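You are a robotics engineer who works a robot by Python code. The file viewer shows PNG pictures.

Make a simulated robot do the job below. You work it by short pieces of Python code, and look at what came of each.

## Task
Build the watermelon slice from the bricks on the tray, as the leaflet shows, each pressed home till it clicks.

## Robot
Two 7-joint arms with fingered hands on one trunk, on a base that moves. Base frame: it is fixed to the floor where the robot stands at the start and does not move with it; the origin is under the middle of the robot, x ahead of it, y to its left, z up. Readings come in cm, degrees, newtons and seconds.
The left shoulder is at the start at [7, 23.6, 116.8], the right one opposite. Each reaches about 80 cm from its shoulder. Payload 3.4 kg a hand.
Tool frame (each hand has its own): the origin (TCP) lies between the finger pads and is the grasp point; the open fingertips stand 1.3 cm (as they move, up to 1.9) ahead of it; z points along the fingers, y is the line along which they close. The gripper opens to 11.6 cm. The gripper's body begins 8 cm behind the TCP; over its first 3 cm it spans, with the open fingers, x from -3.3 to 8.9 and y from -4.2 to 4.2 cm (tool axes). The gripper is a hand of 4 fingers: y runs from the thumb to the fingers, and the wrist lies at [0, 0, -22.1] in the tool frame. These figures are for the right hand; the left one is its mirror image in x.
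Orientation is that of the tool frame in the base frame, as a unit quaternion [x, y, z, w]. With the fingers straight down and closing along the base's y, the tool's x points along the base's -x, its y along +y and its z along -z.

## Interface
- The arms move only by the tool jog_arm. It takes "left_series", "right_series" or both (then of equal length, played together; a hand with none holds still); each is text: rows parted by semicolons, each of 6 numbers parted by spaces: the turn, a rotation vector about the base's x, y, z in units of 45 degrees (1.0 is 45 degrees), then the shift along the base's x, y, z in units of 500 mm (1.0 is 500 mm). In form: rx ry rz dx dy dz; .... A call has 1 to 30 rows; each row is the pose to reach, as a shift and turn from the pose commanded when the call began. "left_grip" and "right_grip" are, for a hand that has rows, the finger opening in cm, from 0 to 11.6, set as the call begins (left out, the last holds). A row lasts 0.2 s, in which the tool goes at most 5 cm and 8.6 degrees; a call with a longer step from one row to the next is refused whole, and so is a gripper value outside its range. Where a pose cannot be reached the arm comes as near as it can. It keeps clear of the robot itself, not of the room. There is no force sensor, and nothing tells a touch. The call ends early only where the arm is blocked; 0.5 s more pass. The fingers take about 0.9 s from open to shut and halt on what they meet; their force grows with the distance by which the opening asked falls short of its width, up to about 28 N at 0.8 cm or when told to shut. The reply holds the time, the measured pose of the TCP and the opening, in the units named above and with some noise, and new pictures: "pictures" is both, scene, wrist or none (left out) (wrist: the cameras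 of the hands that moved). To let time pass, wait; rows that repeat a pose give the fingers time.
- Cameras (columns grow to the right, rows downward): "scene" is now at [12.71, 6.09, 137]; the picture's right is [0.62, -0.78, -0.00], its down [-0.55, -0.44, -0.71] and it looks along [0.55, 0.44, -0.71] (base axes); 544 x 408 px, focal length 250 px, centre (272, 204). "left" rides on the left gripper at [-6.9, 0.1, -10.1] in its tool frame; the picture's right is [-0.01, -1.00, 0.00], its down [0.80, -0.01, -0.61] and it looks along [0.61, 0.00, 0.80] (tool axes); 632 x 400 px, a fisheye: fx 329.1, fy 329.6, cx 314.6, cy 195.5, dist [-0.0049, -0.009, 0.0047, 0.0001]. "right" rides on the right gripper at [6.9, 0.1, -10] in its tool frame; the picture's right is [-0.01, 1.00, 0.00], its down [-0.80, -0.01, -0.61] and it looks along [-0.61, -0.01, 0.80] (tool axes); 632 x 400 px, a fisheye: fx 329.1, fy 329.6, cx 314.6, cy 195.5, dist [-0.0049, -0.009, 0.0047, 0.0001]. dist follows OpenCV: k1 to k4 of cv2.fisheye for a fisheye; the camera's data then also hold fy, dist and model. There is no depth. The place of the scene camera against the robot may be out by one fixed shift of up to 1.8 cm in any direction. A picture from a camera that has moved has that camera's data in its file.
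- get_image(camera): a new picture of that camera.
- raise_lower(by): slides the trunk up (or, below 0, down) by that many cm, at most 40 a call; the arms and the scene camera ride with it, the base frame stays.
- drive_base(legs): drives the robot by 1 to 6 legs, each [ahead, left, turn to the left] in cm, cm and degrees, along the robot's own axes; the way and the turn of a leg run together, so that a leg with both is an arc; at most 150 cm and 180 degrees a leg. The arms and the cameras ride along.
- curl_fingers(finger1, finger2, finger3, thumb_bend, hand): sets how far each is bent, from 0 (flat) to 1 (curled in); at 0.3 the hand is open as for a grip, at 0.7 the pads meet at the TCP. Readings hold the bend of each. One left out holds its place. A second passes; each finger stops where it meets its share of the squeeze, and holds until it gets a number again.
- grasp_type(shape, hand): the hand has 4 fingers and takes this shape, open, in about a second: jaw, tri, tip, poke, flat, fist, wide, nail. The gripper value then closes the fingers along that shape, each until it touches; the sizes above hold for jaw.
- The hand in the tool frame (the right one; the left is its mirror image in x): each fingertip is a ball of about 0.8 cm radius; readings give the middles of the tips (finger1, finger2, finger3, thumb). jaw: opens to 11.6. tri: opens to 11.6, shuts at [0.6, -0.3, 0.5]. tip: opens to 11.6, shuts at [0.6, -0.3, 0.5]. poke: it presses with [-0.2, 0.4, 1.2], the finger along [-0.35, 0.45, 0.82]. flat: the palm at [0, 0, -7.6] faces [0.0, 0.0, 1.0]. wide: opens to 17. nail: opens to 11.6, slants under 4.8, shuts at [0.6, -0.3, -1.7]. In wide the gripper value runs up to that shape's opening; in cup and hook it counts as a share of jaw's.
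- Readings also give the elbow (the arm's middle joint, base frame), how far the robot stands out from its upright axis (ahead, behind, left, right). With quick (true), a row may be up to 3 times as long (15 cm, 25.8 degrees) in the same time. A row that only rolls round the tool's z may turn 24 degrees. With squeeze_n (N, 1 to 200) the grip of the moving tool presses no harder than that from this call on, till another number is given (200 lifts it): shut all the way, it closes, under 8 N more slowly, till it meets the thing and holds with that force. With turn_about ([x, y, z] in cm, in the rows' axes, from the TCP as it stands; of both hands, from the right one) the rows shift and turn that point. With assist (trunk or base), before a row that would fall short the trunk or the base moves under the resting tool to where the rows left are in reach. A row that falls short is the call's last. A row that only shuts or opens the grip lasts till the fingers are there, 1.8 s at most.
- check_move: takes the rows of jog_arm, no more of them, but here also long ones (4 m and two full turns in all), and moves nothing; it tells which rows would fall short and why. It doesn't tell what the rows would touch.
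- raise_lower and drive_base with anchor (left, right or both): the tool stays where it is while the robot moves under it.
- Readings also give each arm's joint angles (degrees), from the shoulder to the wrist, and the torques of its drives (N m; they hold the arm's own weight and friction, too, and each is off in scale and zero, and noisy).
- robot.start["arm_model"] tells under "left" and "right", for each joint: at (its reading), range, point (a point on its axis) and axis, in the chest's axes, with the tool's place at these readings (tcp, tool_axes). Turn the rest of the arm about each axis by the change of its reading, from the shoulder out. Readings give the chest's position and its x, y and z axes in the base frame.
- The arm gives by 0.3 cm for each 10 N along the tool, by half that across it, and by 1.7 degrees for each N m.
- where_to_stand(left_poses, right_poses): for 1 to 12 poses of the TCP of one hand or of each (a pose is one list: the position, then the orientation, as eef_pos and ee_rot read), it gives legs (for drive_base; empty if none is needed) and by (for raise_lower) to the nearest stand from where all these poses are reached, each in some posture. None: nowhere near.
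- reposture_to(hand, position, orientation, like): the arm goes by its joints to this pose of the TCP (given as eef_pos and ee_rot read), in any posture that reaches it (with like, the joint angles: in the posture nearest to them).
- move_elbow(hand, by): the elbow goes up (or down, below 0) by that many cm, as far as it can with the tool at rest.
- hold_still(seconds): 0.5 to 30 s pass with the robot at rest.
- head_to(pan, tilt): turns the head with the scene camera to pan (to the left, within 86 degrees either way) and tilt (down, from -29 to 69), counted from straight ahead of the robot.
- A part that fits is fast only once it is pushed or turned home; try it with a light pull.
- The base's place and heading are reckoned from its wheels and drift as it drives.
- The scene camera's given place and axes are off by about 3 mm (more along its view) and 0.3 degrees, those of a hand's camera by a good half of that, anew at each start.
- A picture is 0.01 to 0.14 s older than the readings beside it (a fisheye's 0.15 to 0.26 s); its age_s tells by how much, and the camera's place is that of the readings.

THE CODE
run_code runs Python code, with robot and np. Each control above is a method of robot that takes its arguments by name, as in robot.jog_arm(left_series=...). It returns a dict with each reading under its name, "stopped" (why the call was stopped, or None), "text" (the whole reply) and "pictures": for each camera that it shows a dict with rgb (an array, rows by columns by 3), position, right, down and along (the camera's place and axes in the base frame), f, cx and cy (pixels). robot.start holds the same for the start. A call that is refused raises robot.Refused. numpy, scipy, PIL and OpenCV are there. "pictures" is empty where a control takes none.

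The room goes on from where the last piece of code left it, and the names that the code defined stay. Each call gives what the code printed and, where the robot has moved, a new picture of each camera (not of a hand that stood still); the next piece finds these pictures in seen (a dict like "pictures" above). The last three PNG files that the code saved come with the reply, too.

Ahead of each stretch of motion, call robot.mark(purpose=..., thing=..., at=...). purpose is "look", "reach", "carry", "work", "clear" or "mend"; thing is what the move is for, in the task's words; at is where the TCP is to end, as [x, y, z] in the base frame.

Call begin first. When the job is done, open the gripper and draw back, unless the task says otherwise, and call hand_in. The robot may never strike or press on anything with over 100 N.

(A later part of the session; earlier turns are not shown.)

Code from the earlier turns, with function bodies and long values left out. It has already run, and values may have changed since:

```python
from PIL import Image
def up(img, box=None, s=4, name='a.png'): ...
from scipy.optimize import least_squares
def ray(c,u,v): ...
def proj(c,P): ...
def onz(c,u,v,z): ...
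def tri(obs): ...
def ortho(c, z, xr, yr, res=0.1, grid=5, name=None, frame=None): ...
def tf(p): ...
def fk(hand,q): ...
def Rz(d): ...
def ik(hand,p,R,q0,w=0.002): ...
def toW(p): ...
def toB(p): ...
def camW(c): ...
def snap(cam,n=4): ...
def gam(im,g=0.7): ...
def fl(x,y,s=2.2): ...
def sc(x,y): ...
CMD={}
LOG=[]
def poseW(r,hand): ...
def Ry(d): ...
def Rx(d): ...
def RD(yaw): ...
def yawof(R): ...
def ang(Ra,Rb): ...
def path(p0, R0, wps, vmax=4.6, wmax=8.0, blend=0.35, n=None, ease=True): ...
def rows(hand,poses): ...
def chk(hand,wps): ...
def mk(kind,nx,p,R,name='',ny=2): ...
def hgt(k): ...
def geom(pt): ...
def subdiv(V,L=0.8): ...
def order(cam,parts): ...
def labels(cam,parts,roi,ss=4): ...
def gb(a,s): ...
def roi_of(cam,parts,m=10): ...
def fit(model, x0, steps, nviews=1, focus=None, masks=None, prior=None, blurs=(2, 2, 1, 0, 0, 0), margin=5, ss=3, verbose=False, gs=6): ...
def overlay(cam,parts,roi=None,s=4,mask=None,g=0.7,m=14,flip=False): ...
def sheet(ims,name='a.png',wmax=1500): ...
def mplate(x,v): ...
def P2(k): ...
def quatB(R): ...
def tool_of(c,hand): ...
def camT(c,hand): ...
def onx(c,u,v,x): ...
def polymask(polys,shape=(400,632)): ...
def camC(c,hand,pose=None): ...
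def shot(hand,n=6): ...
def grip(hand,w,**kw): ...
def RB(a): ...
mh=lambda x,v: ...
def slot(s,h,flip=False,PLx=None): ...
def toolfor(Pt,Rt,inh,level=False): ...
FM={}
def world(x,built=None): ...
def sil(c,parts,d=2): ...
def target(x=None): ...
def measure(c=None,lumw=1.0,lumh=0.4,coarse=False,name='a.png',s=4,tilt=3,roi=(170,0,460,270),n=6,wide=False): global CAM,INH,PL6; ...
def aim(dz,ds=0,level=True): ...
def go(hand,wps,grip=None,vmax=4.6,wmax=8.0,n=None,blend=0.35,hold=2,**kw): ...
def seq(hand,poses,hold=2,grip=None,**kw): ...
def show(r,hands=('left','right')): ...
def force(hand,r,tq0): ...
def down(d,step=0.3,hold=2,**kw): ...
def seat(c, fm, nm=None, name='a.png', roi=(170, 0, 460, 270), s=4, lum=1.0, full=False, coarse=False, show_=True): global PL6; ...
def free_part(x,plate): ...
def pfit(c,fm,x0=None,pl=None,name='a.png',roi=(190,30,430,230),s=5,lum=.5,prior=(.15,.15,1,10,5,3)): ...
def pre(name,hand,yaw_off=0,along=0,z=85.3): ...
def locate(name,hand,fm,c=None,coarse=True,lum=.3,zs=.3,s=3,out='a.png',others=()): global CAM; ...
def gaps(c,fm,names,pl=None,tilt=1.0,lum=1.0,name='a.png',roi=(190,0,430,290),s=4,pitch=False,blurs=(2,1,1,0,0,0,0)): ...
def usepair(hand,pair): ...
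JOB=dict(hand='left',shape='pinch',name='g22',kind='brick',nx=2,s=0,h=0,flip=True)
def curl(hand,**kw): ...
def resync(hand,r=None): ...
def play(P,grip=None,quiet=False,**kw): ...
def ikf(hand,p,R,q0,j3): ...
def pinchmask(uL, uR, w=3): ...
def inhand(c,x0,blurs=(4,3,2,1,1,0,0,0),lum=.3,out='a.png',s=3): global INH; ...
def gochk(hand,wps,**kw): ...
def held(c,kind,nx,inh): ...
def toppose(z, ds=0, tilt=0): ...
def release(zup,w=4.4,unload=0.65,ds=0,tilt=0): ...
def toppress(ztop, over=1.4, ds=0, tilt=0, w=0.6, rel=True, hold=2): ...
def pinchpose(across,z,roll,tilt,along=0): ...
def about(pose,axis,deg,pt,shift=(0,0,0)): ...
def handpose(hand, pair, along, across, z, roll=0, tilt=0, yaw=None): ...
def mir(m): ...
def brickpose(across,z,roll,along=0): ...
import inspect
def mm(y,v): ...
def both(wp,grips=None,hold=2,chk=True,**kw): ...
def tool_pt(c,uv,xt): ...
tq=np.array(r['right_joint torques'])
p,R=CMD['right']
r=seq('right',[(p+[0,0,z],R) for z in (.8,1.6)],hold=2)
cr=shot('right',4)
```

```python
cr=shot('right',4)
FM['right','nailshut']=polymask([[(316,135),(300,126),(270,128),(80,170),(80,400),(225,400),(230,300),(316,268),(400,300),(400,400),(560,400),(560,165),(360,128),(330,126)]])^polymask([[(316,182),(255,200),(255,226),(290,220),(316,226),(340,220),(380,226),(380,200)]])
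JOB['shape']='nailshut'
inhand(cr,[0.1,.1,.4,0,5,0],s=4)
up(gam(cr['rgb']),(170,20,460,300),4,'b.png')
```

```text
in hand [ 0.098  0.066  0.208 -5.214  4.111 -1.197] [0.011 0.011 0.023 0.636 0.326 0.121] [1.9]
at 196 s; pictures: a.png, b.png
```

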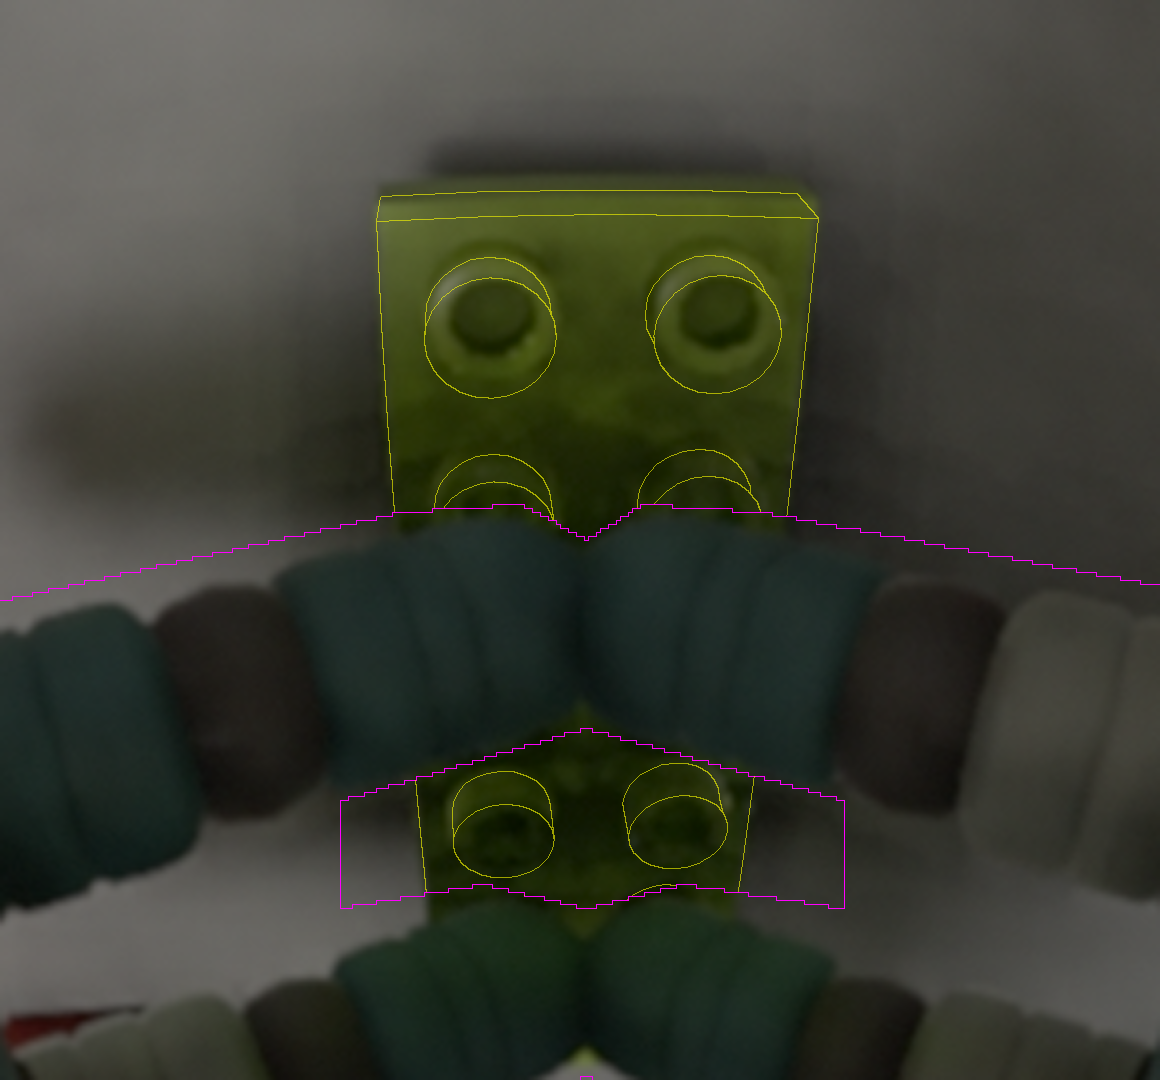

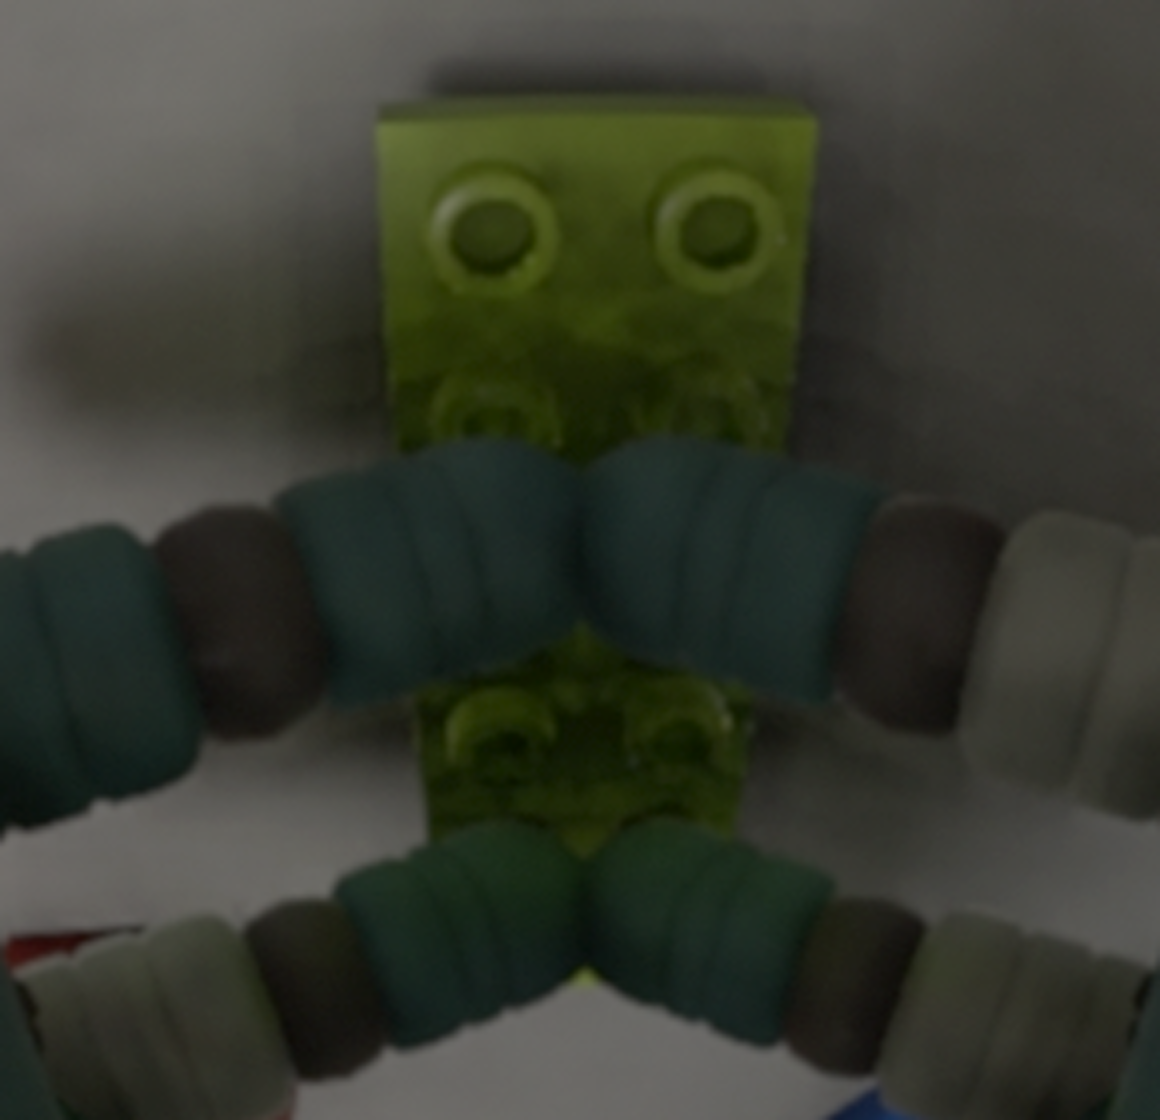

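```python
fm=FM['right','nailshut']
for x0 in ([0.1,.1,.2,0,4,0],[0.1,.1,0,0,0,0],[.3,.1,.3,0,8,0],[0,.1,-.3,0,-3,0]):
    f=fit(lambda x,v:(cr,[held(cr,'plate',6,x)]),x0,[.03,.03,.05,.7,.7,.5],masks=[fm],blurs=(2,1,1,0,0,0,0),prior=[1,1,1,10,10,10],lum=1.0); print(f['x'],f['rms'])
Image.fromarray(overlay(cr,[held(cr,'plate',6,f['x'])],roi=(200,20,430,290),s=4,g=.5)).save('a.png')
last=None
for q in LOG:
    k=(q.get('left_gripper_width'),)
    if 'left_fingertips' in q and (last is None or abs(k[0]-last)>.15): print(q['time_s'],k,q['left_shape'],q['left_fingertips']); last=k[0]
sc_=snap('scene',4); up(gam(sc_['rgb']),(270,180,370,270),10,'b.png')
```

```text
[ 0.079  0.095  0.221 -4.526  4.494 -1.154] [4.3]
[ 0.063  0.093  0.239 -4.635  3.996 -1.172] [4.3]
[ 0.083  0.079  0.212 -5.503  4.479 -1.229] [4.2]
[ 0.063  0.091  0.232 -4.922  4.037 -1.162] [4.3]
7.2 (11.59,) jaw [[-1.88, 6.61, 0.62], [1.9, 6.63, 0.49], [1.94, -6.57, 0.47], [-1.92, -6.55, 0.48]]
12.7 (5.24,) jaw [[-1.9, 3.51, 0.57], [1.93, 3.45, 0.5], [1.86, -3.48, 0.5], [-1.89, -3.4, 0.47]]
15.2 (4.78,) jaw [[-1.89, 2.93, 0.34], [1.87, 2.88, 0.4], [1.89, -3.05, 0.45], [-1.75, -3.33, 0.46]]
16.4 (4.52,) jaw [[-1.9, 3.13, 0.55], [1.99, 3.11, 0.53], [1.93, -3.05, 0.4], [-1.82, -3.13, 0.45]]
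20.5 (1.93,) jaw [[-1.87, 2.22, 0.56], [1.87, 1.96, 0.55], [1.82, -2.04, 0.51], [-1.92, -1.94, 0.53]]
21.8 (2.08,) jaw [[-1.89, 1.95, 0.42], [1.84, 1.79, 0.52], [1.91, -1.55, 0.44], [-1.87, -1.42, 0.4]]
30.5 (4.39,) jaw [[-1.93, 2.97, 0.45], [1.89, 3.03, 0.43], [1.86, -2.98, 0.48], [-1.86, -2.94, 0.49]]
34.0 (0.0,) jaw [[-1.87, 0.55, 0.65], [1.9, 0.71, 0.36], [1.88, -0.5, 0.49], [-1.93, -0.4, 0.51]]
35.7 (0.18,) jaw [[-1.85, 0.6, 0.31], [1.91, 0.61, 0.36], [1.89, 0.39, -0.33], [-1.93, 0.37, -0.24]]
39.4 (0.01,) jaw [[-1.98, 0.73, 0.63], [1.91, 0.69, 0.38], [1.92, 0.51, -0.25], [-1.9, 0.4, -0.11]]
40.4 (3.08,) jaw [[-1.87, 2.2, 0.51], [1.85, 2.29, 0.48], [1.85, -2.16, 0.39], [-1.91, -2.36, 0.44]]
41.8 (1.11,) jaw [[-1.89, 1.19, 0.34], [1.89, 1.16, 0.42], [1.88, -1.28, 0.32], [-1.84, -1.39, 0.35]]
43.6 (0.92,) jaw [[-1.91, 0.52, 0.09], [1.91, 0.52, 0.18], [1.91, -0.68, 0.21], [-1.9, -0.89, 0.21]]
47.3 (4.58,) jaw [[-1.9, 3.15, 0.55], [1.91, 3.12, 0.54], [1.92, -3.14, 0.44], [-1.95, -3.03, 0.47]]
53.3 (1.75,) jaw [[-1.87, 2.24, 0.65], [1.9, 2.03, 0.56], [1.87, -1.83, 0.6], [-1.91, -1.81, 0.58]]
62.0 (4.42,) jaw [[-1.9, 3.02, 0.49], [1.89, 3.0, 0.57], [1.89, -2.97, 0.5], [-1.85, -3.03, 0.36]]
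65.1 (0.82,) jaw [[-1.79, 1.09, 0.43], [1.95, 1.18, 0.44], [1.84, -1.1, 0.39], [-1.9, -1.04, 0.44]]
67.5 (5.94,) jaw [[-1.9, 3.78, 0.5], [1.91, 3.8, 0.53], [1.93, -3.76, 0.47], [-1.84, -3.8, 0.37]]
73.0 (4.52,) tri [[-1.94, 3.1, 0.58], [1.93, 3.09, 0.48], [1.82, -3.05, 0.42], [-1.87, -3.01, 0.52]]
74.8 (0.0,) fingers [[-1.88, 0.94, 0.4], [1.93, 3.09, 0.48], [1.82, -3.05, 0.42], [-1.8, -0.57, 0.41]]
76.0 (4.55,) tri [[-1.89, 3.08, 0.47], [1.93, 3.09, 0.48], [1.82, -3.05, 0.42], [-1.82, -3.15, 0.54]]
78.6 (2.12,) fingers [[-1.95, 2.48, 0.64], [1.93, 3.09, 0.48], [1.82, -3.05, 0.42], [-1.69, -1.16, 0.51]]
83.8 (2.75,) fingers [[-1.87, 1.99, 0.59], [2.0, 4.27, 0.49], [1.82, -3.05, 0.42], [-1.79, -2.18, 0.48]]
84.9 (2.43,) fingers [[-1.85, 1.83, 0.48], [2.0, 4.27, 0.49], [1.82, -3.05, 0.42], [-1.8, -2.06, 0.47]]
86.8 (4.51,) tri [[-1.88, 3.08, 0.43], [1.9, 3.12, 0.5], [1.82, -3.05, 0.42], [-1.82, -3.1, 0.42]]
88.0 (1.5,) tri [[-1.86, 2.13, 0.65], [1.94, 1.4, 0.45], [1.91, -1.64, 0.47], [-1.79, -1.76, 0.63]]
89.1 (2.52,) fingers [[-1.9, 2.12, 0.57], [1.84, 3.25, 0.45], [1.91, -3.2, 0.52], [-1.75, -1.9, 0.57]]
90.7 (2.34,) fingers [[-1.89, 2.0, 0.49], [1.93, 3.34, 0.56], [1.92, -3.41, 0.5], [-1.77, -1.77, 0.46]]
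100.0 (4.42,) tri [[-1.91, 2.96, 0.51], [1.91, 3.04, 0.49], [1.9, -3.02, 0.47], [-1.8, -2.95, 0.46]]
103.7 (0.72,) tri [[-1.91, 0.52, 0.11], [1.9, 0.35, 0.19], [1.89, -0.49, 0.24], [-1.78, -0.49, 0.13]]
104.8 (0.43,) tri [[-1.84, 1.08, 0.48], [1.95, 1.18, 0.52], [1.91, -1.09, 0.48], [-1.71, -1.1, 0.49]]
105.7 (4.23,) tri [[-1.88, 2.94, 0.55], [1.91, 2.97, 0.58], [1.83, -3.05, 0.48], [-1.74, -3.0, 0.46]]
110.0 (1.55,) tri [[-1.8, 2.1, 0.52], [1.93, 1.38, 0.46], [1.88, -1.0, 0.55], [-1.75, -1.9, 0.45]]
112.0 (0.0,) tri [[-1.96, 0.53, 0.39], [1.88, 0.43, 0.57], [1.92, -0.43, 0.32], [-1.76, -0.38, 0.16]]
114.6 (4.5,) tri [[-1.9, 3.0, 0.39], [1.9, 3.15, 0.54], [1.85, -3.11, 0.37], [-1.91, -3.11, 0.52]]
119.6 (4.28,) jaw [[-1.9, 3.02, 0.54], [1.92, 3.01, 0.48], [1.95, -2.97, 0.48], [-1.9, -2.99, 0.53]]
129.3 (0.7,) jaw [[-1.95, -0.23, -0.04], [1.96, 2.48, 0.42], [1.86, -0.93, 0.56], [-1.9, -0.85, 0.45]]
170.5 (5.56,) jaw [[-1.91, 3.61, 0.47], [1.88, 3.68, 0.47], [1.81, -3.68, 0.53], [-1.77, -3.72, 0.42]]
172.8 (0.62,) jaw [[-1.95, 0.98, 0.42], [1.9, 1.09, 0.42], [1.87, -0.51, 0.2], [-1.83, -1.15, 0.52]]
181.4 (4.6,) jaw [[-1.9, 3.09, 0.46], [1.92, 3.13, 0.52], [1.88, -3.11, 0.48], [-1.83, -3.12, 0.51]]
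at 196 s; pictures: a.png, b.png
```

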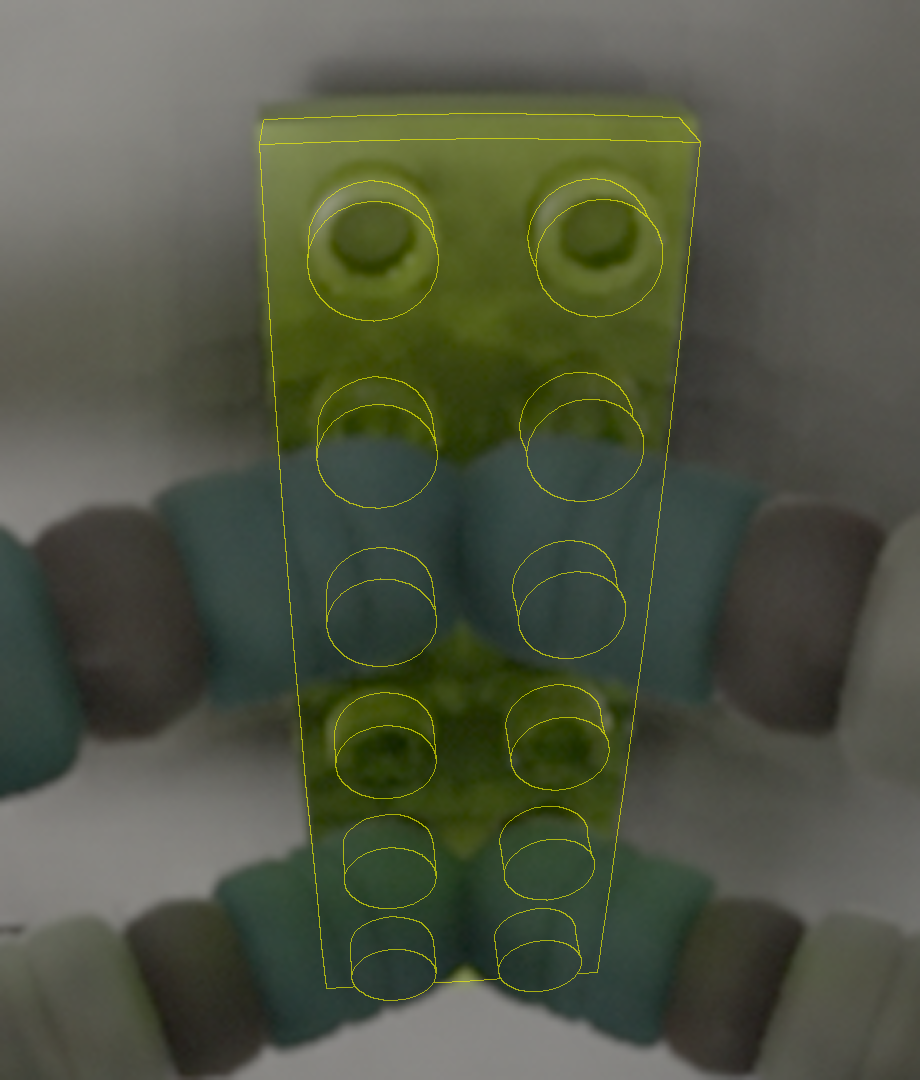

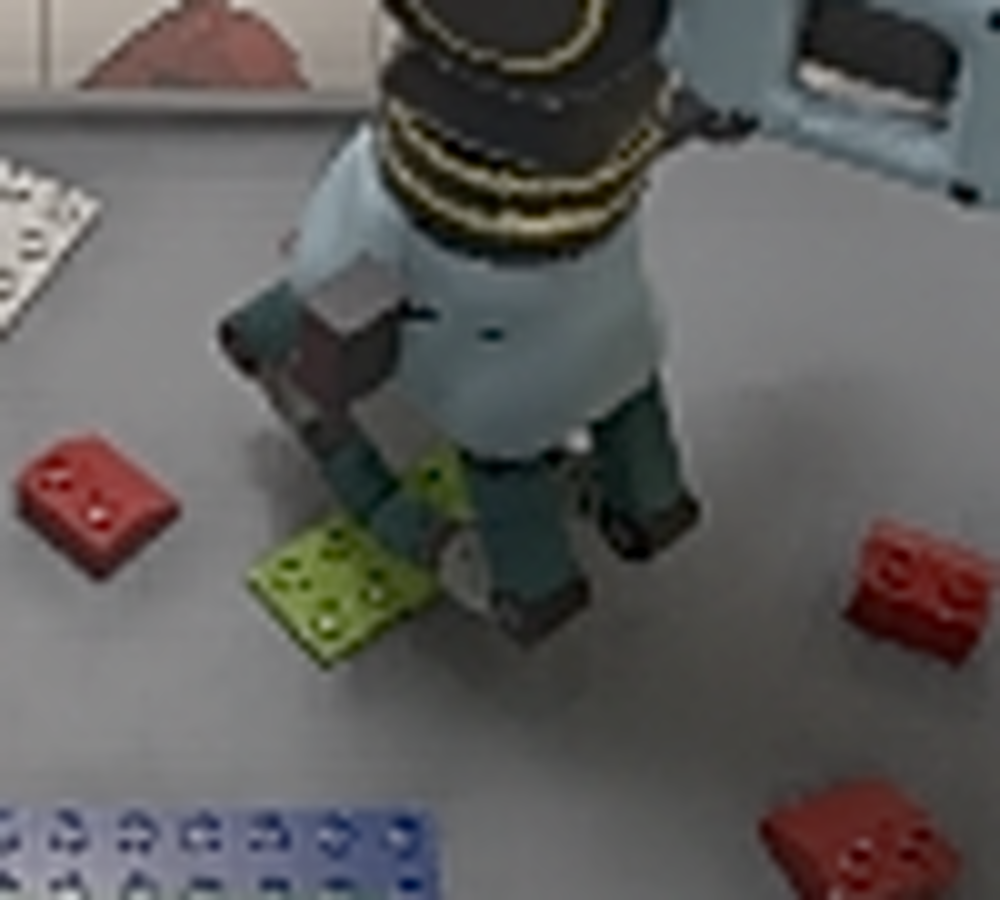

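```python
pts=np.array([[4.785,1.585,.64],[4.785,-1.585,.64],[4,.8,1.09],[4,-.8,1.09],[-.8,.8,1.09],[-.8,-.8,1.09]])
uv=np.array([[265,51.7],[374.3,50],[293,78.5],[349.5,77.8],[295.5,206.5],[339,204.5]])-.5
p,R=cr['tool']
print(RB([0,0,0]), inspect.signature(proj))
for sg in (1,-1):
  for sy in (1,-1):
    def res(x):
        P=p+(R@(x[:3]+((pts*[sg,sy,1])@RB(x[3:6]).T)).T).T
        return (np.array([np.ravel(proj(cr,q))[:2] for q in P])-uv).ravel()
    s=least_squares(res,[0,0,.2,0,0,0],bounds=([-2,-2,-2,-30,-30,-30],[2,2,2,30,30,30])); print(sg,sy,s.x,np.sqrt(np.mean(s.fun**2)))
up(gam(cr['rgb'],.45),(235,100,400,280),7,'a.png')
```

```text
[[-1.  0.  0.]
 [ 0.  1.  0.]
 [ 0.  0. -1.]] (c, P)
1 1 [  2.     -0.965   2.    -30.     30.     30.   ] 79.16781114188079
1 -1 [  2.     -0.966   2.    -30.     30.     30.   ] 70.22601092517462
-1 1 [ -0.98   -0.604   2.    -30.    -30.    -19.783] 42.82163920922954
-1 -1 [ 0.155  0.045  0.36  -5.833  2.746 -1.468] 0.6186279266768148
at 196 s; pictures: a.png
```

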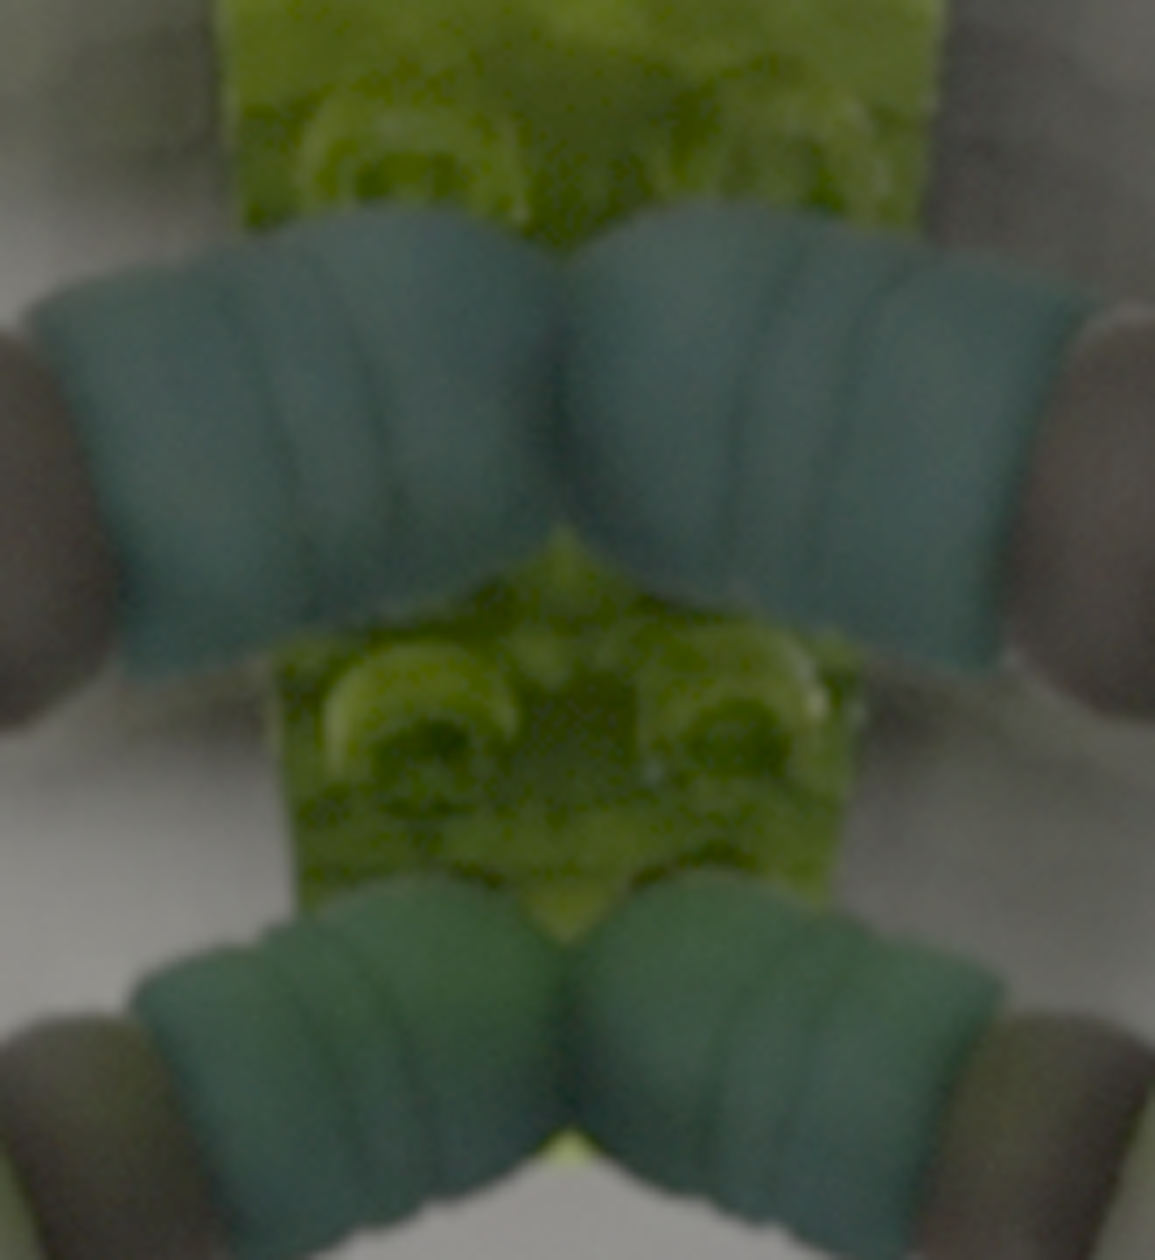

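```python
r=robot.hold_still(seconds=0.5); print(r['right_fingertips'],r['right_gripper_width'])
cr=shot('right',4); inhand(cr,[0.1,.1,.6,0,0,0],s=4)
```

```text
[[1.94, 0.48, -1.83], [-1.91, 0.52, -1.79], [-1.89, -0.45, -1.74], [1.86, -0.52, -1.87]] 0.0
in hand [ 0.072  0.062  0.801  0.14   2.141 -0.946] [0.011 0.011 0.023 0.66  0.337 0.129] [2.2]
at 197 s; pictures: scene, a.png
```

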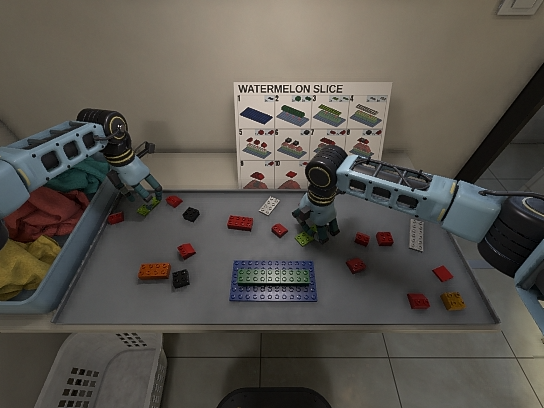

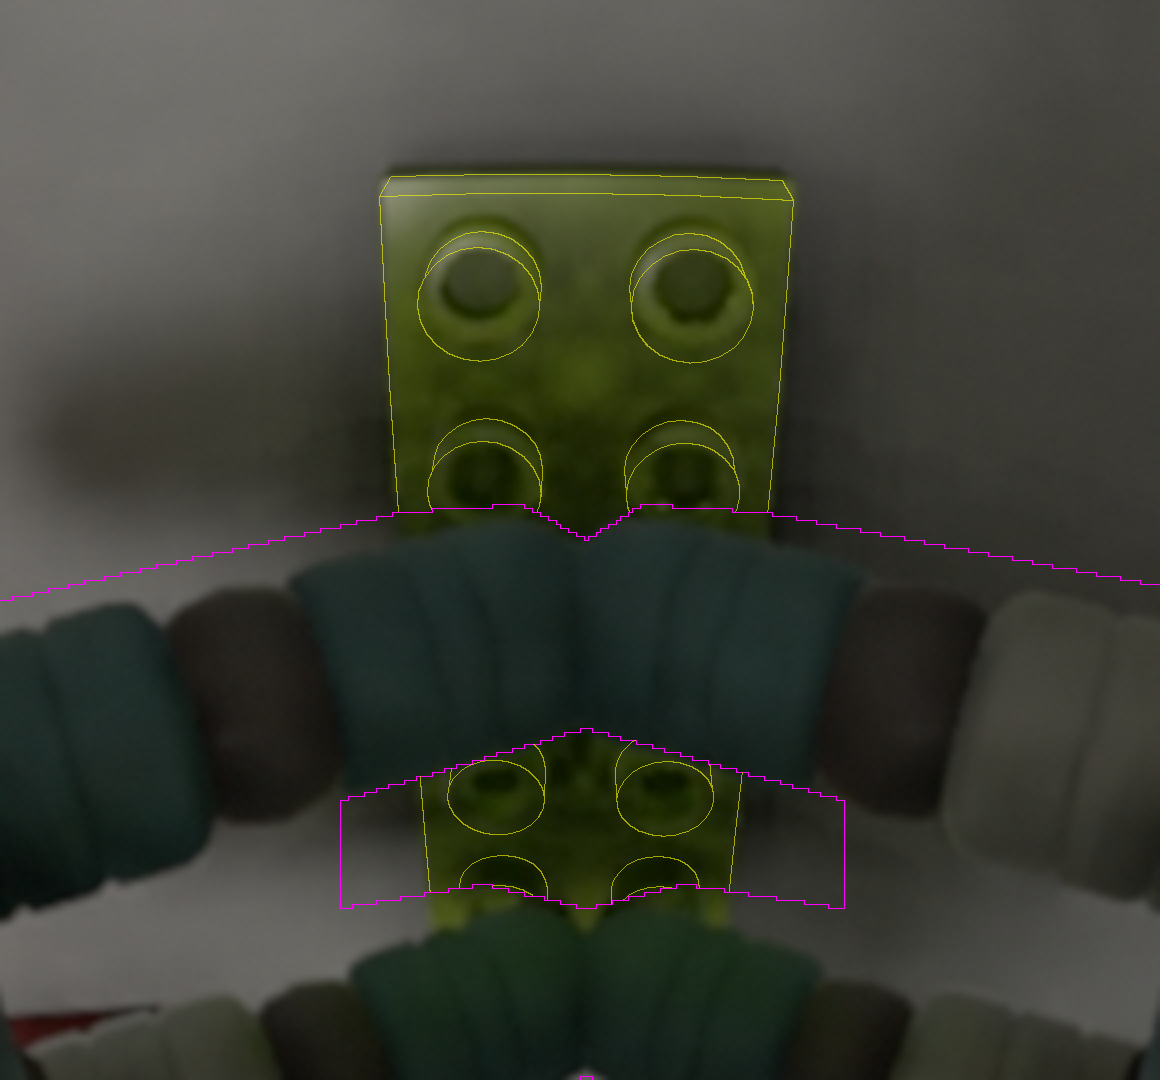

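```python
p,R=CMD['right']
robot.mark(purpose='mend',thing='lime 2x6 plate',at=toB(p+[0,0,3.5]).tolist())
r=seq('right',[(p+[0,0,z],R) for z in (1.5,3.5)],hold=0,squeeze_n=200,quiet=True)
r=robot.grasp_type(shape='jaw',hand='right')
r=play({'right':[(p+[0,0,z],R) for z in (3.5,3.5,3.4,3.1,2.7,2.3,2.3,2.3)]},{'right':3.9}); print(r['right_fingertips'])
FM['right','jaw39']=FM['right','jawopen']|np.roll(FM['right','jawopen']*(np.arange(632)<316),9,1)|np.roll(FM['right','jawopen']*(np.arange(632)>=316),-9,1)
cr=shot('right',4); x=locate('l6','right',FM['right','jaw39'],cr,coarse=True,out='a.png',zs=1)
```

```text
right t 201.8 cmd [51.014 -9.978 84.1  ] yaw 127.0 dev [-0.219 -0.03  -0.1  ] [-0.2  0.3  0. ] w 3.91 
   q [73.3, 27.5, -85.4, 83.7, 75.5, -85.3, -160.9] tq [12.48, -1.12, 5.43, 1.53, -0.1, 0.21, 0.06]
[[1.96, 2.72, 0.35], [-1.95, 2.8, 0.47], [-1.85, -2.75, 0.47], [1.91, -2.79, 0.5]]
locate l6 [ 51.065 -10.048 -54.     80.965] moved [ 0.087 -0.059 -1.089] [1.6]
at 202 s; pictures: scene, right, a.png
```

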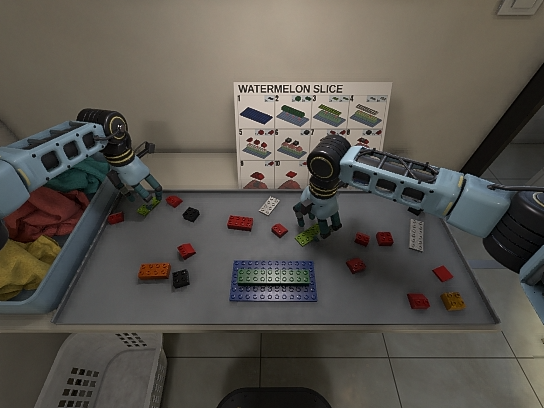

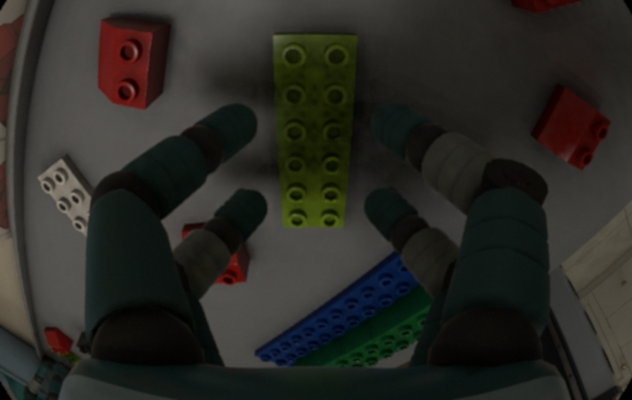

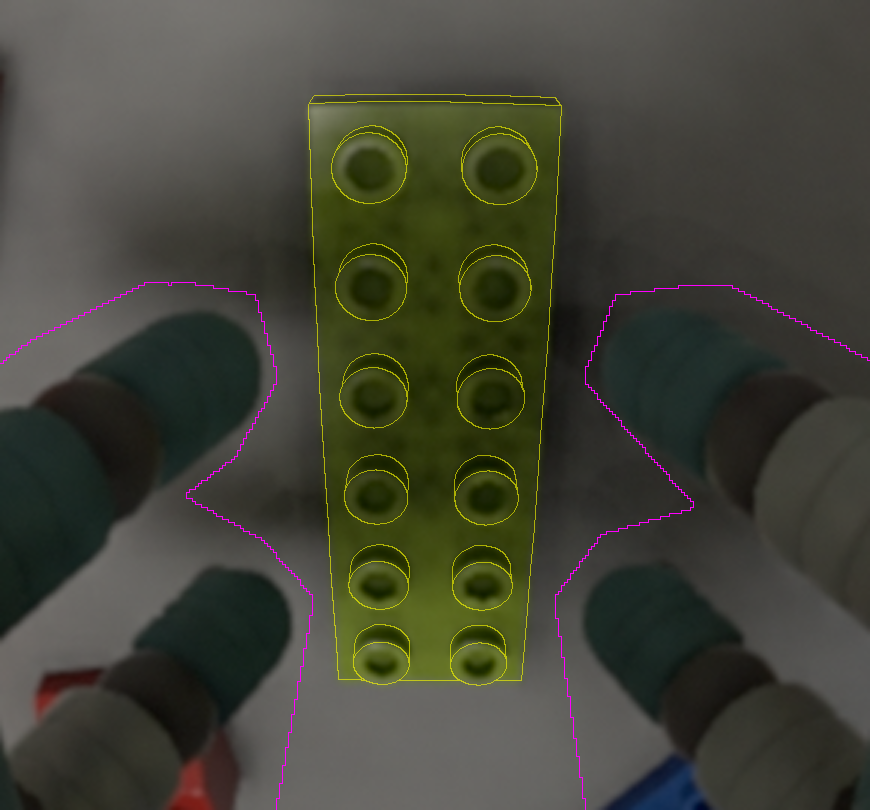

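```python
p,R=pre('l6','right',180,0,81.9)
robot.mark(purpose='reach',thing='lime 2x6 plate',at=toB(p).tolist())
tq=np.array(r['right_joint torques'])
r=seq('right',[(p+[0,0,1.3],R),(p+[0,0,.5],R),(p,R)],hold=1); print(force('right',r,tq),r['right_fingertips'])
r=play({'right':[CMD['right']]*4},{'right':2.85}); print(force('right',r,tq),r['right_fingertips'])
def jawmask(hand,w):
    m0=FM[hand,'jawopen']; d=int(round((4.6-w)*13.5)); u=np.arange(632)<(316 if hand=='right' else 311)
    return (m0|np.roll(m0*u,d,1)|np.roll(m0*~u,-d,1)|np.roll(m0*u,d//2,1)|np.roll(m0*~u,-d//2,1)).astype(np.uint8)
FM['right','light']=jawmask('right',2.9); JOB['shape']='light'
cr=shot('right',4); inhand(cr,[0.08,.07,1.2,0,0,0],s=4)
```

```text
right t 202.8 cmd [51.075 -9.942 81.9  ] yaw 126.0 dev [-0.221 -0.011  0.25 ] [-0.1 -0.2  0. ] w 3.98 
   q [71.4, 26.8, -86.2, 82.1, 73.8, -83.1, -160.4] tq [9.56, -1.39, 3.49, 1.25, 0.14, 0.35, 0.0]
(array([ 0.206, -0.966,  6.55 ]), np.float64(6.372041922796459)) [[1.96, 2.72, 0.35], [-1.96, 2.77, 0.39], [-1.89, -2.77, 0.5], [1.91, -2.79, 0.5]]
right t 204.2 cmd [51.075 -9.942 81.9  ] yaw 126.0 dev [-0.063 -0.006  0.48 ] [-0.2 -0.1  0.1] w 2.55 
   q [71.7, 26.5, -86.1, 81.7, 74.0, -83.5, -160.5] tq [9.14, -1.42, 2.98, 0.38, -0.2, 0.49, -0.08]
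(array([-2.189, -1.392,  9.566]), np.float64(7.7420307697383475)) [[1.87, 1.59, 0.23], [-1.93, 1.71, 0.35], [-1.92, -1.71, 0.32], [1.93, -1.86, 0.43]]
in hand [ 0.107  0.07   1.552 -0.301 -0.238 -2.175] [0.011 0.007 0.017 0.368 0.158 0.083] [2.3]
at 204 s; pictures: scene, right, a.png
```

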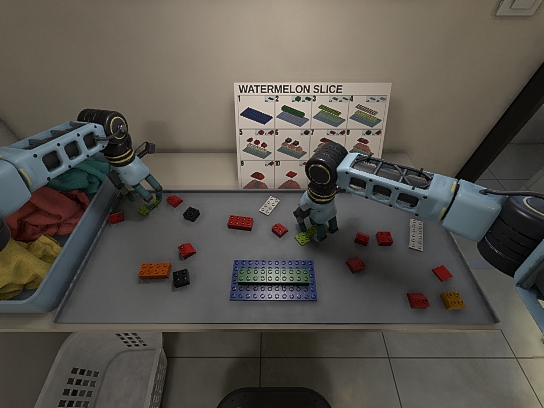

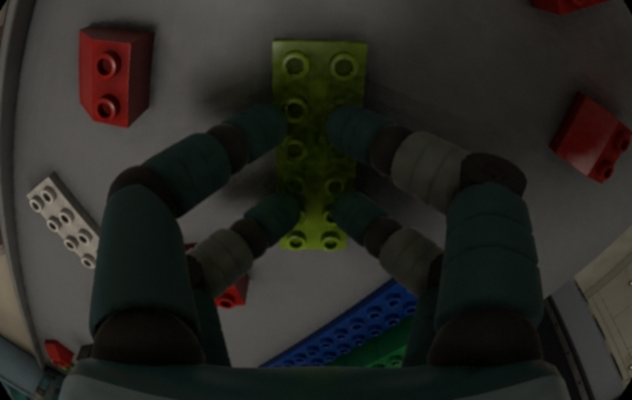

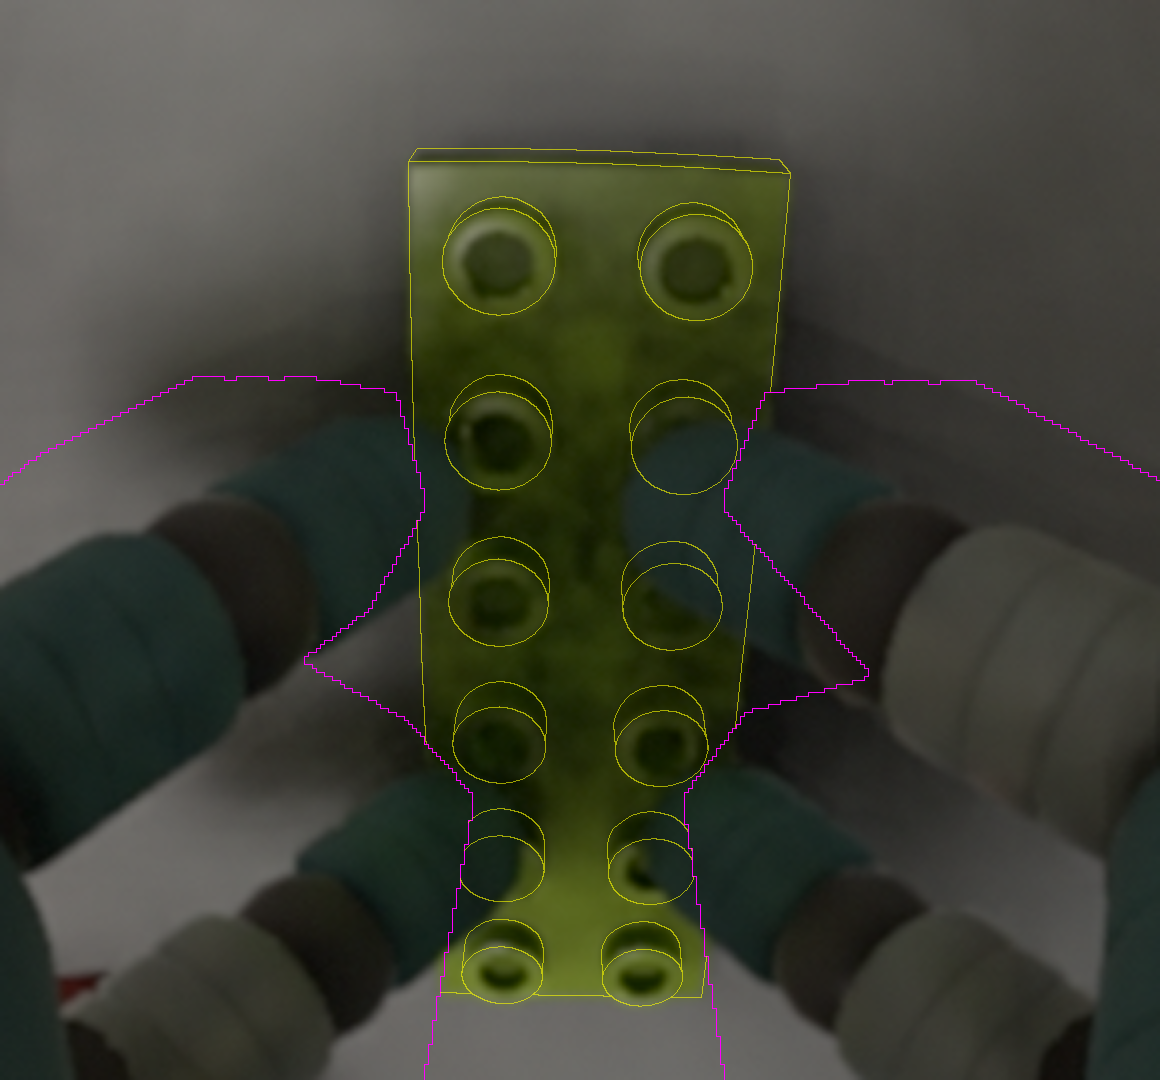

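```python
p,R=CMD['right']; p=p.copy(); p[2]=82.1
robot.mark(purpose='mend',thing='lime 2x6 plate',at=toB(p).tolist())
r=play({'right':[(p+[0,0,.1],R)]*3+[(p,R)]*2},{'right':3.9}); print(force('right',r,tq),r['right_fingertips'])
r=play({'right':[CMD['right']]},{'right':0},squeeze_n=1.5); print(force('right',r,tq),r['right_fingertips'],r['right_bend'])
FM['right','light']=jawmask('right',2.5)
cr=shot('right',4); inhand(cr,[0.08,.07,1.2,0,0,0],s=4)
```

```text
right t 205.4 cmd [51.075 -9.942 82.1  ] yaw 126.0 dev [ 0.013 -0.134  0.07 ] [-0.1 -0.2  0.1] w 3.84 
   q [71.5, 26.9, -86.1, 82.2, 73.9, -83.2, -160.4] tq [12.48, 0.18, 5.19, 1.25, -0.04, 0.21, -0.09]
(array([ 0.218,  1.98 , -0.255]), np.float64(0.513275826108204)) [[1.9, 2.71, 0.46], [-1.86, 2.66, 0.51], [-1.89, -2.69, 0.37], [1.85, -2.69, 0.48]]
right t 206.3 cmd [51.075 -9.942 82.1  ] yaw 126.0 dev [-0.068 -0.057  0.42 ] [-0.2 -0.1  0.1] w 2.17 
   q [71.6, 26.9, -86.0, 82.2, 74.0, -83.4, -160.4] tq [9.84, -0.69, 3.77, 1.16, -0.13, 0.38, -0.06]
(array([-0.237, -0.032,  5.945]), np.float64(5.785537979709735)) [[1.93, 2.01, 0.52], [-1.93, 1.95, 0.48], [-1.89, -2.04, 0.41], [1.88, -1.84, 0.48]] [0.62, 0.62, 0.62, 0.63]
in hand [ 0.072  0.102  1.183 -0.214 -0.101 -2.096] [0.007 0.004 0.01  0.211 0.098 0.049] [1.6]
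at 206 s; pictures: scene, right, a.png
```

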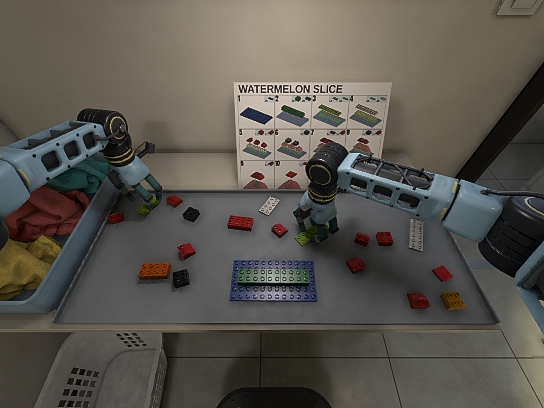

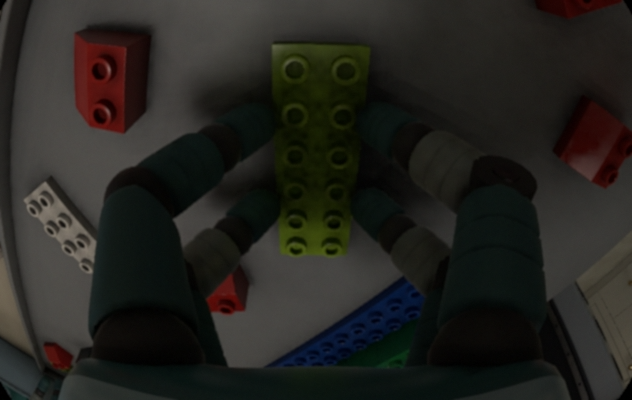

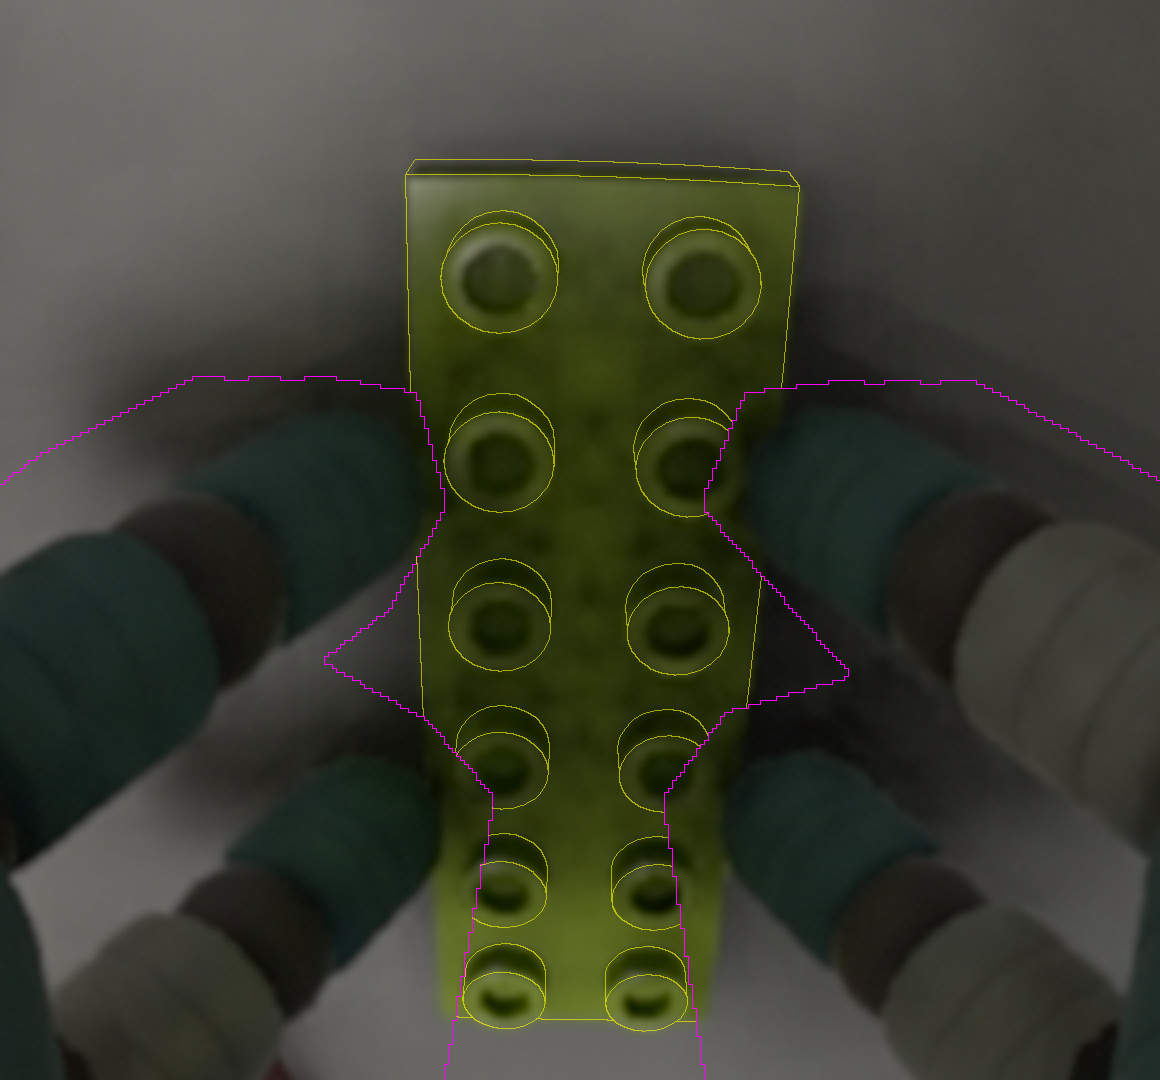

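```python
print(cr['ps'][:,2])
r=robot.hold_still(seconds=0.5); show(r,['right']); print(force('right',r,tq),r['right_fingertips'])
cr=shot('right',6); inhand(cr,[0.08,.07,1.2,0,0,-2],s=4); print(cr['ps'][:,2])
```

```text
[92.44 92.44 92.44 92.44]
right t 206.8 cmd [51.075 -9.942 82.1  ] yaw 126.0 dev [-0.177  0.101  0.47 ] [-0.3 -0.5  0.1] w 0.94 
   q [71.8, 26.7, -86.0, 82.2, 73.9, -83.5, -160.2] tq [8.28, 0.4, 1.99, -0.03, -0.18, 0.15, -0.06]
(array([-1.029,  1.698, 10.509]), np.float64(10.39770812159978)) [[1.88, 1.64, 0.5], [-1.98, 1.54, 0.49], [-1.87, -1.65, 0.43], [1.83, -1.25, 0.57]]
in hand [ 0.206  0.158  1.484  0.131 -0.169 -2.028] [0.01  0.007 0.016 0.322 0.148 0.071] [1.9]
[92.83 92.83 92.83 92.83 92.83 92.83]
at 207 s; pictures: scene, right, a.png
```

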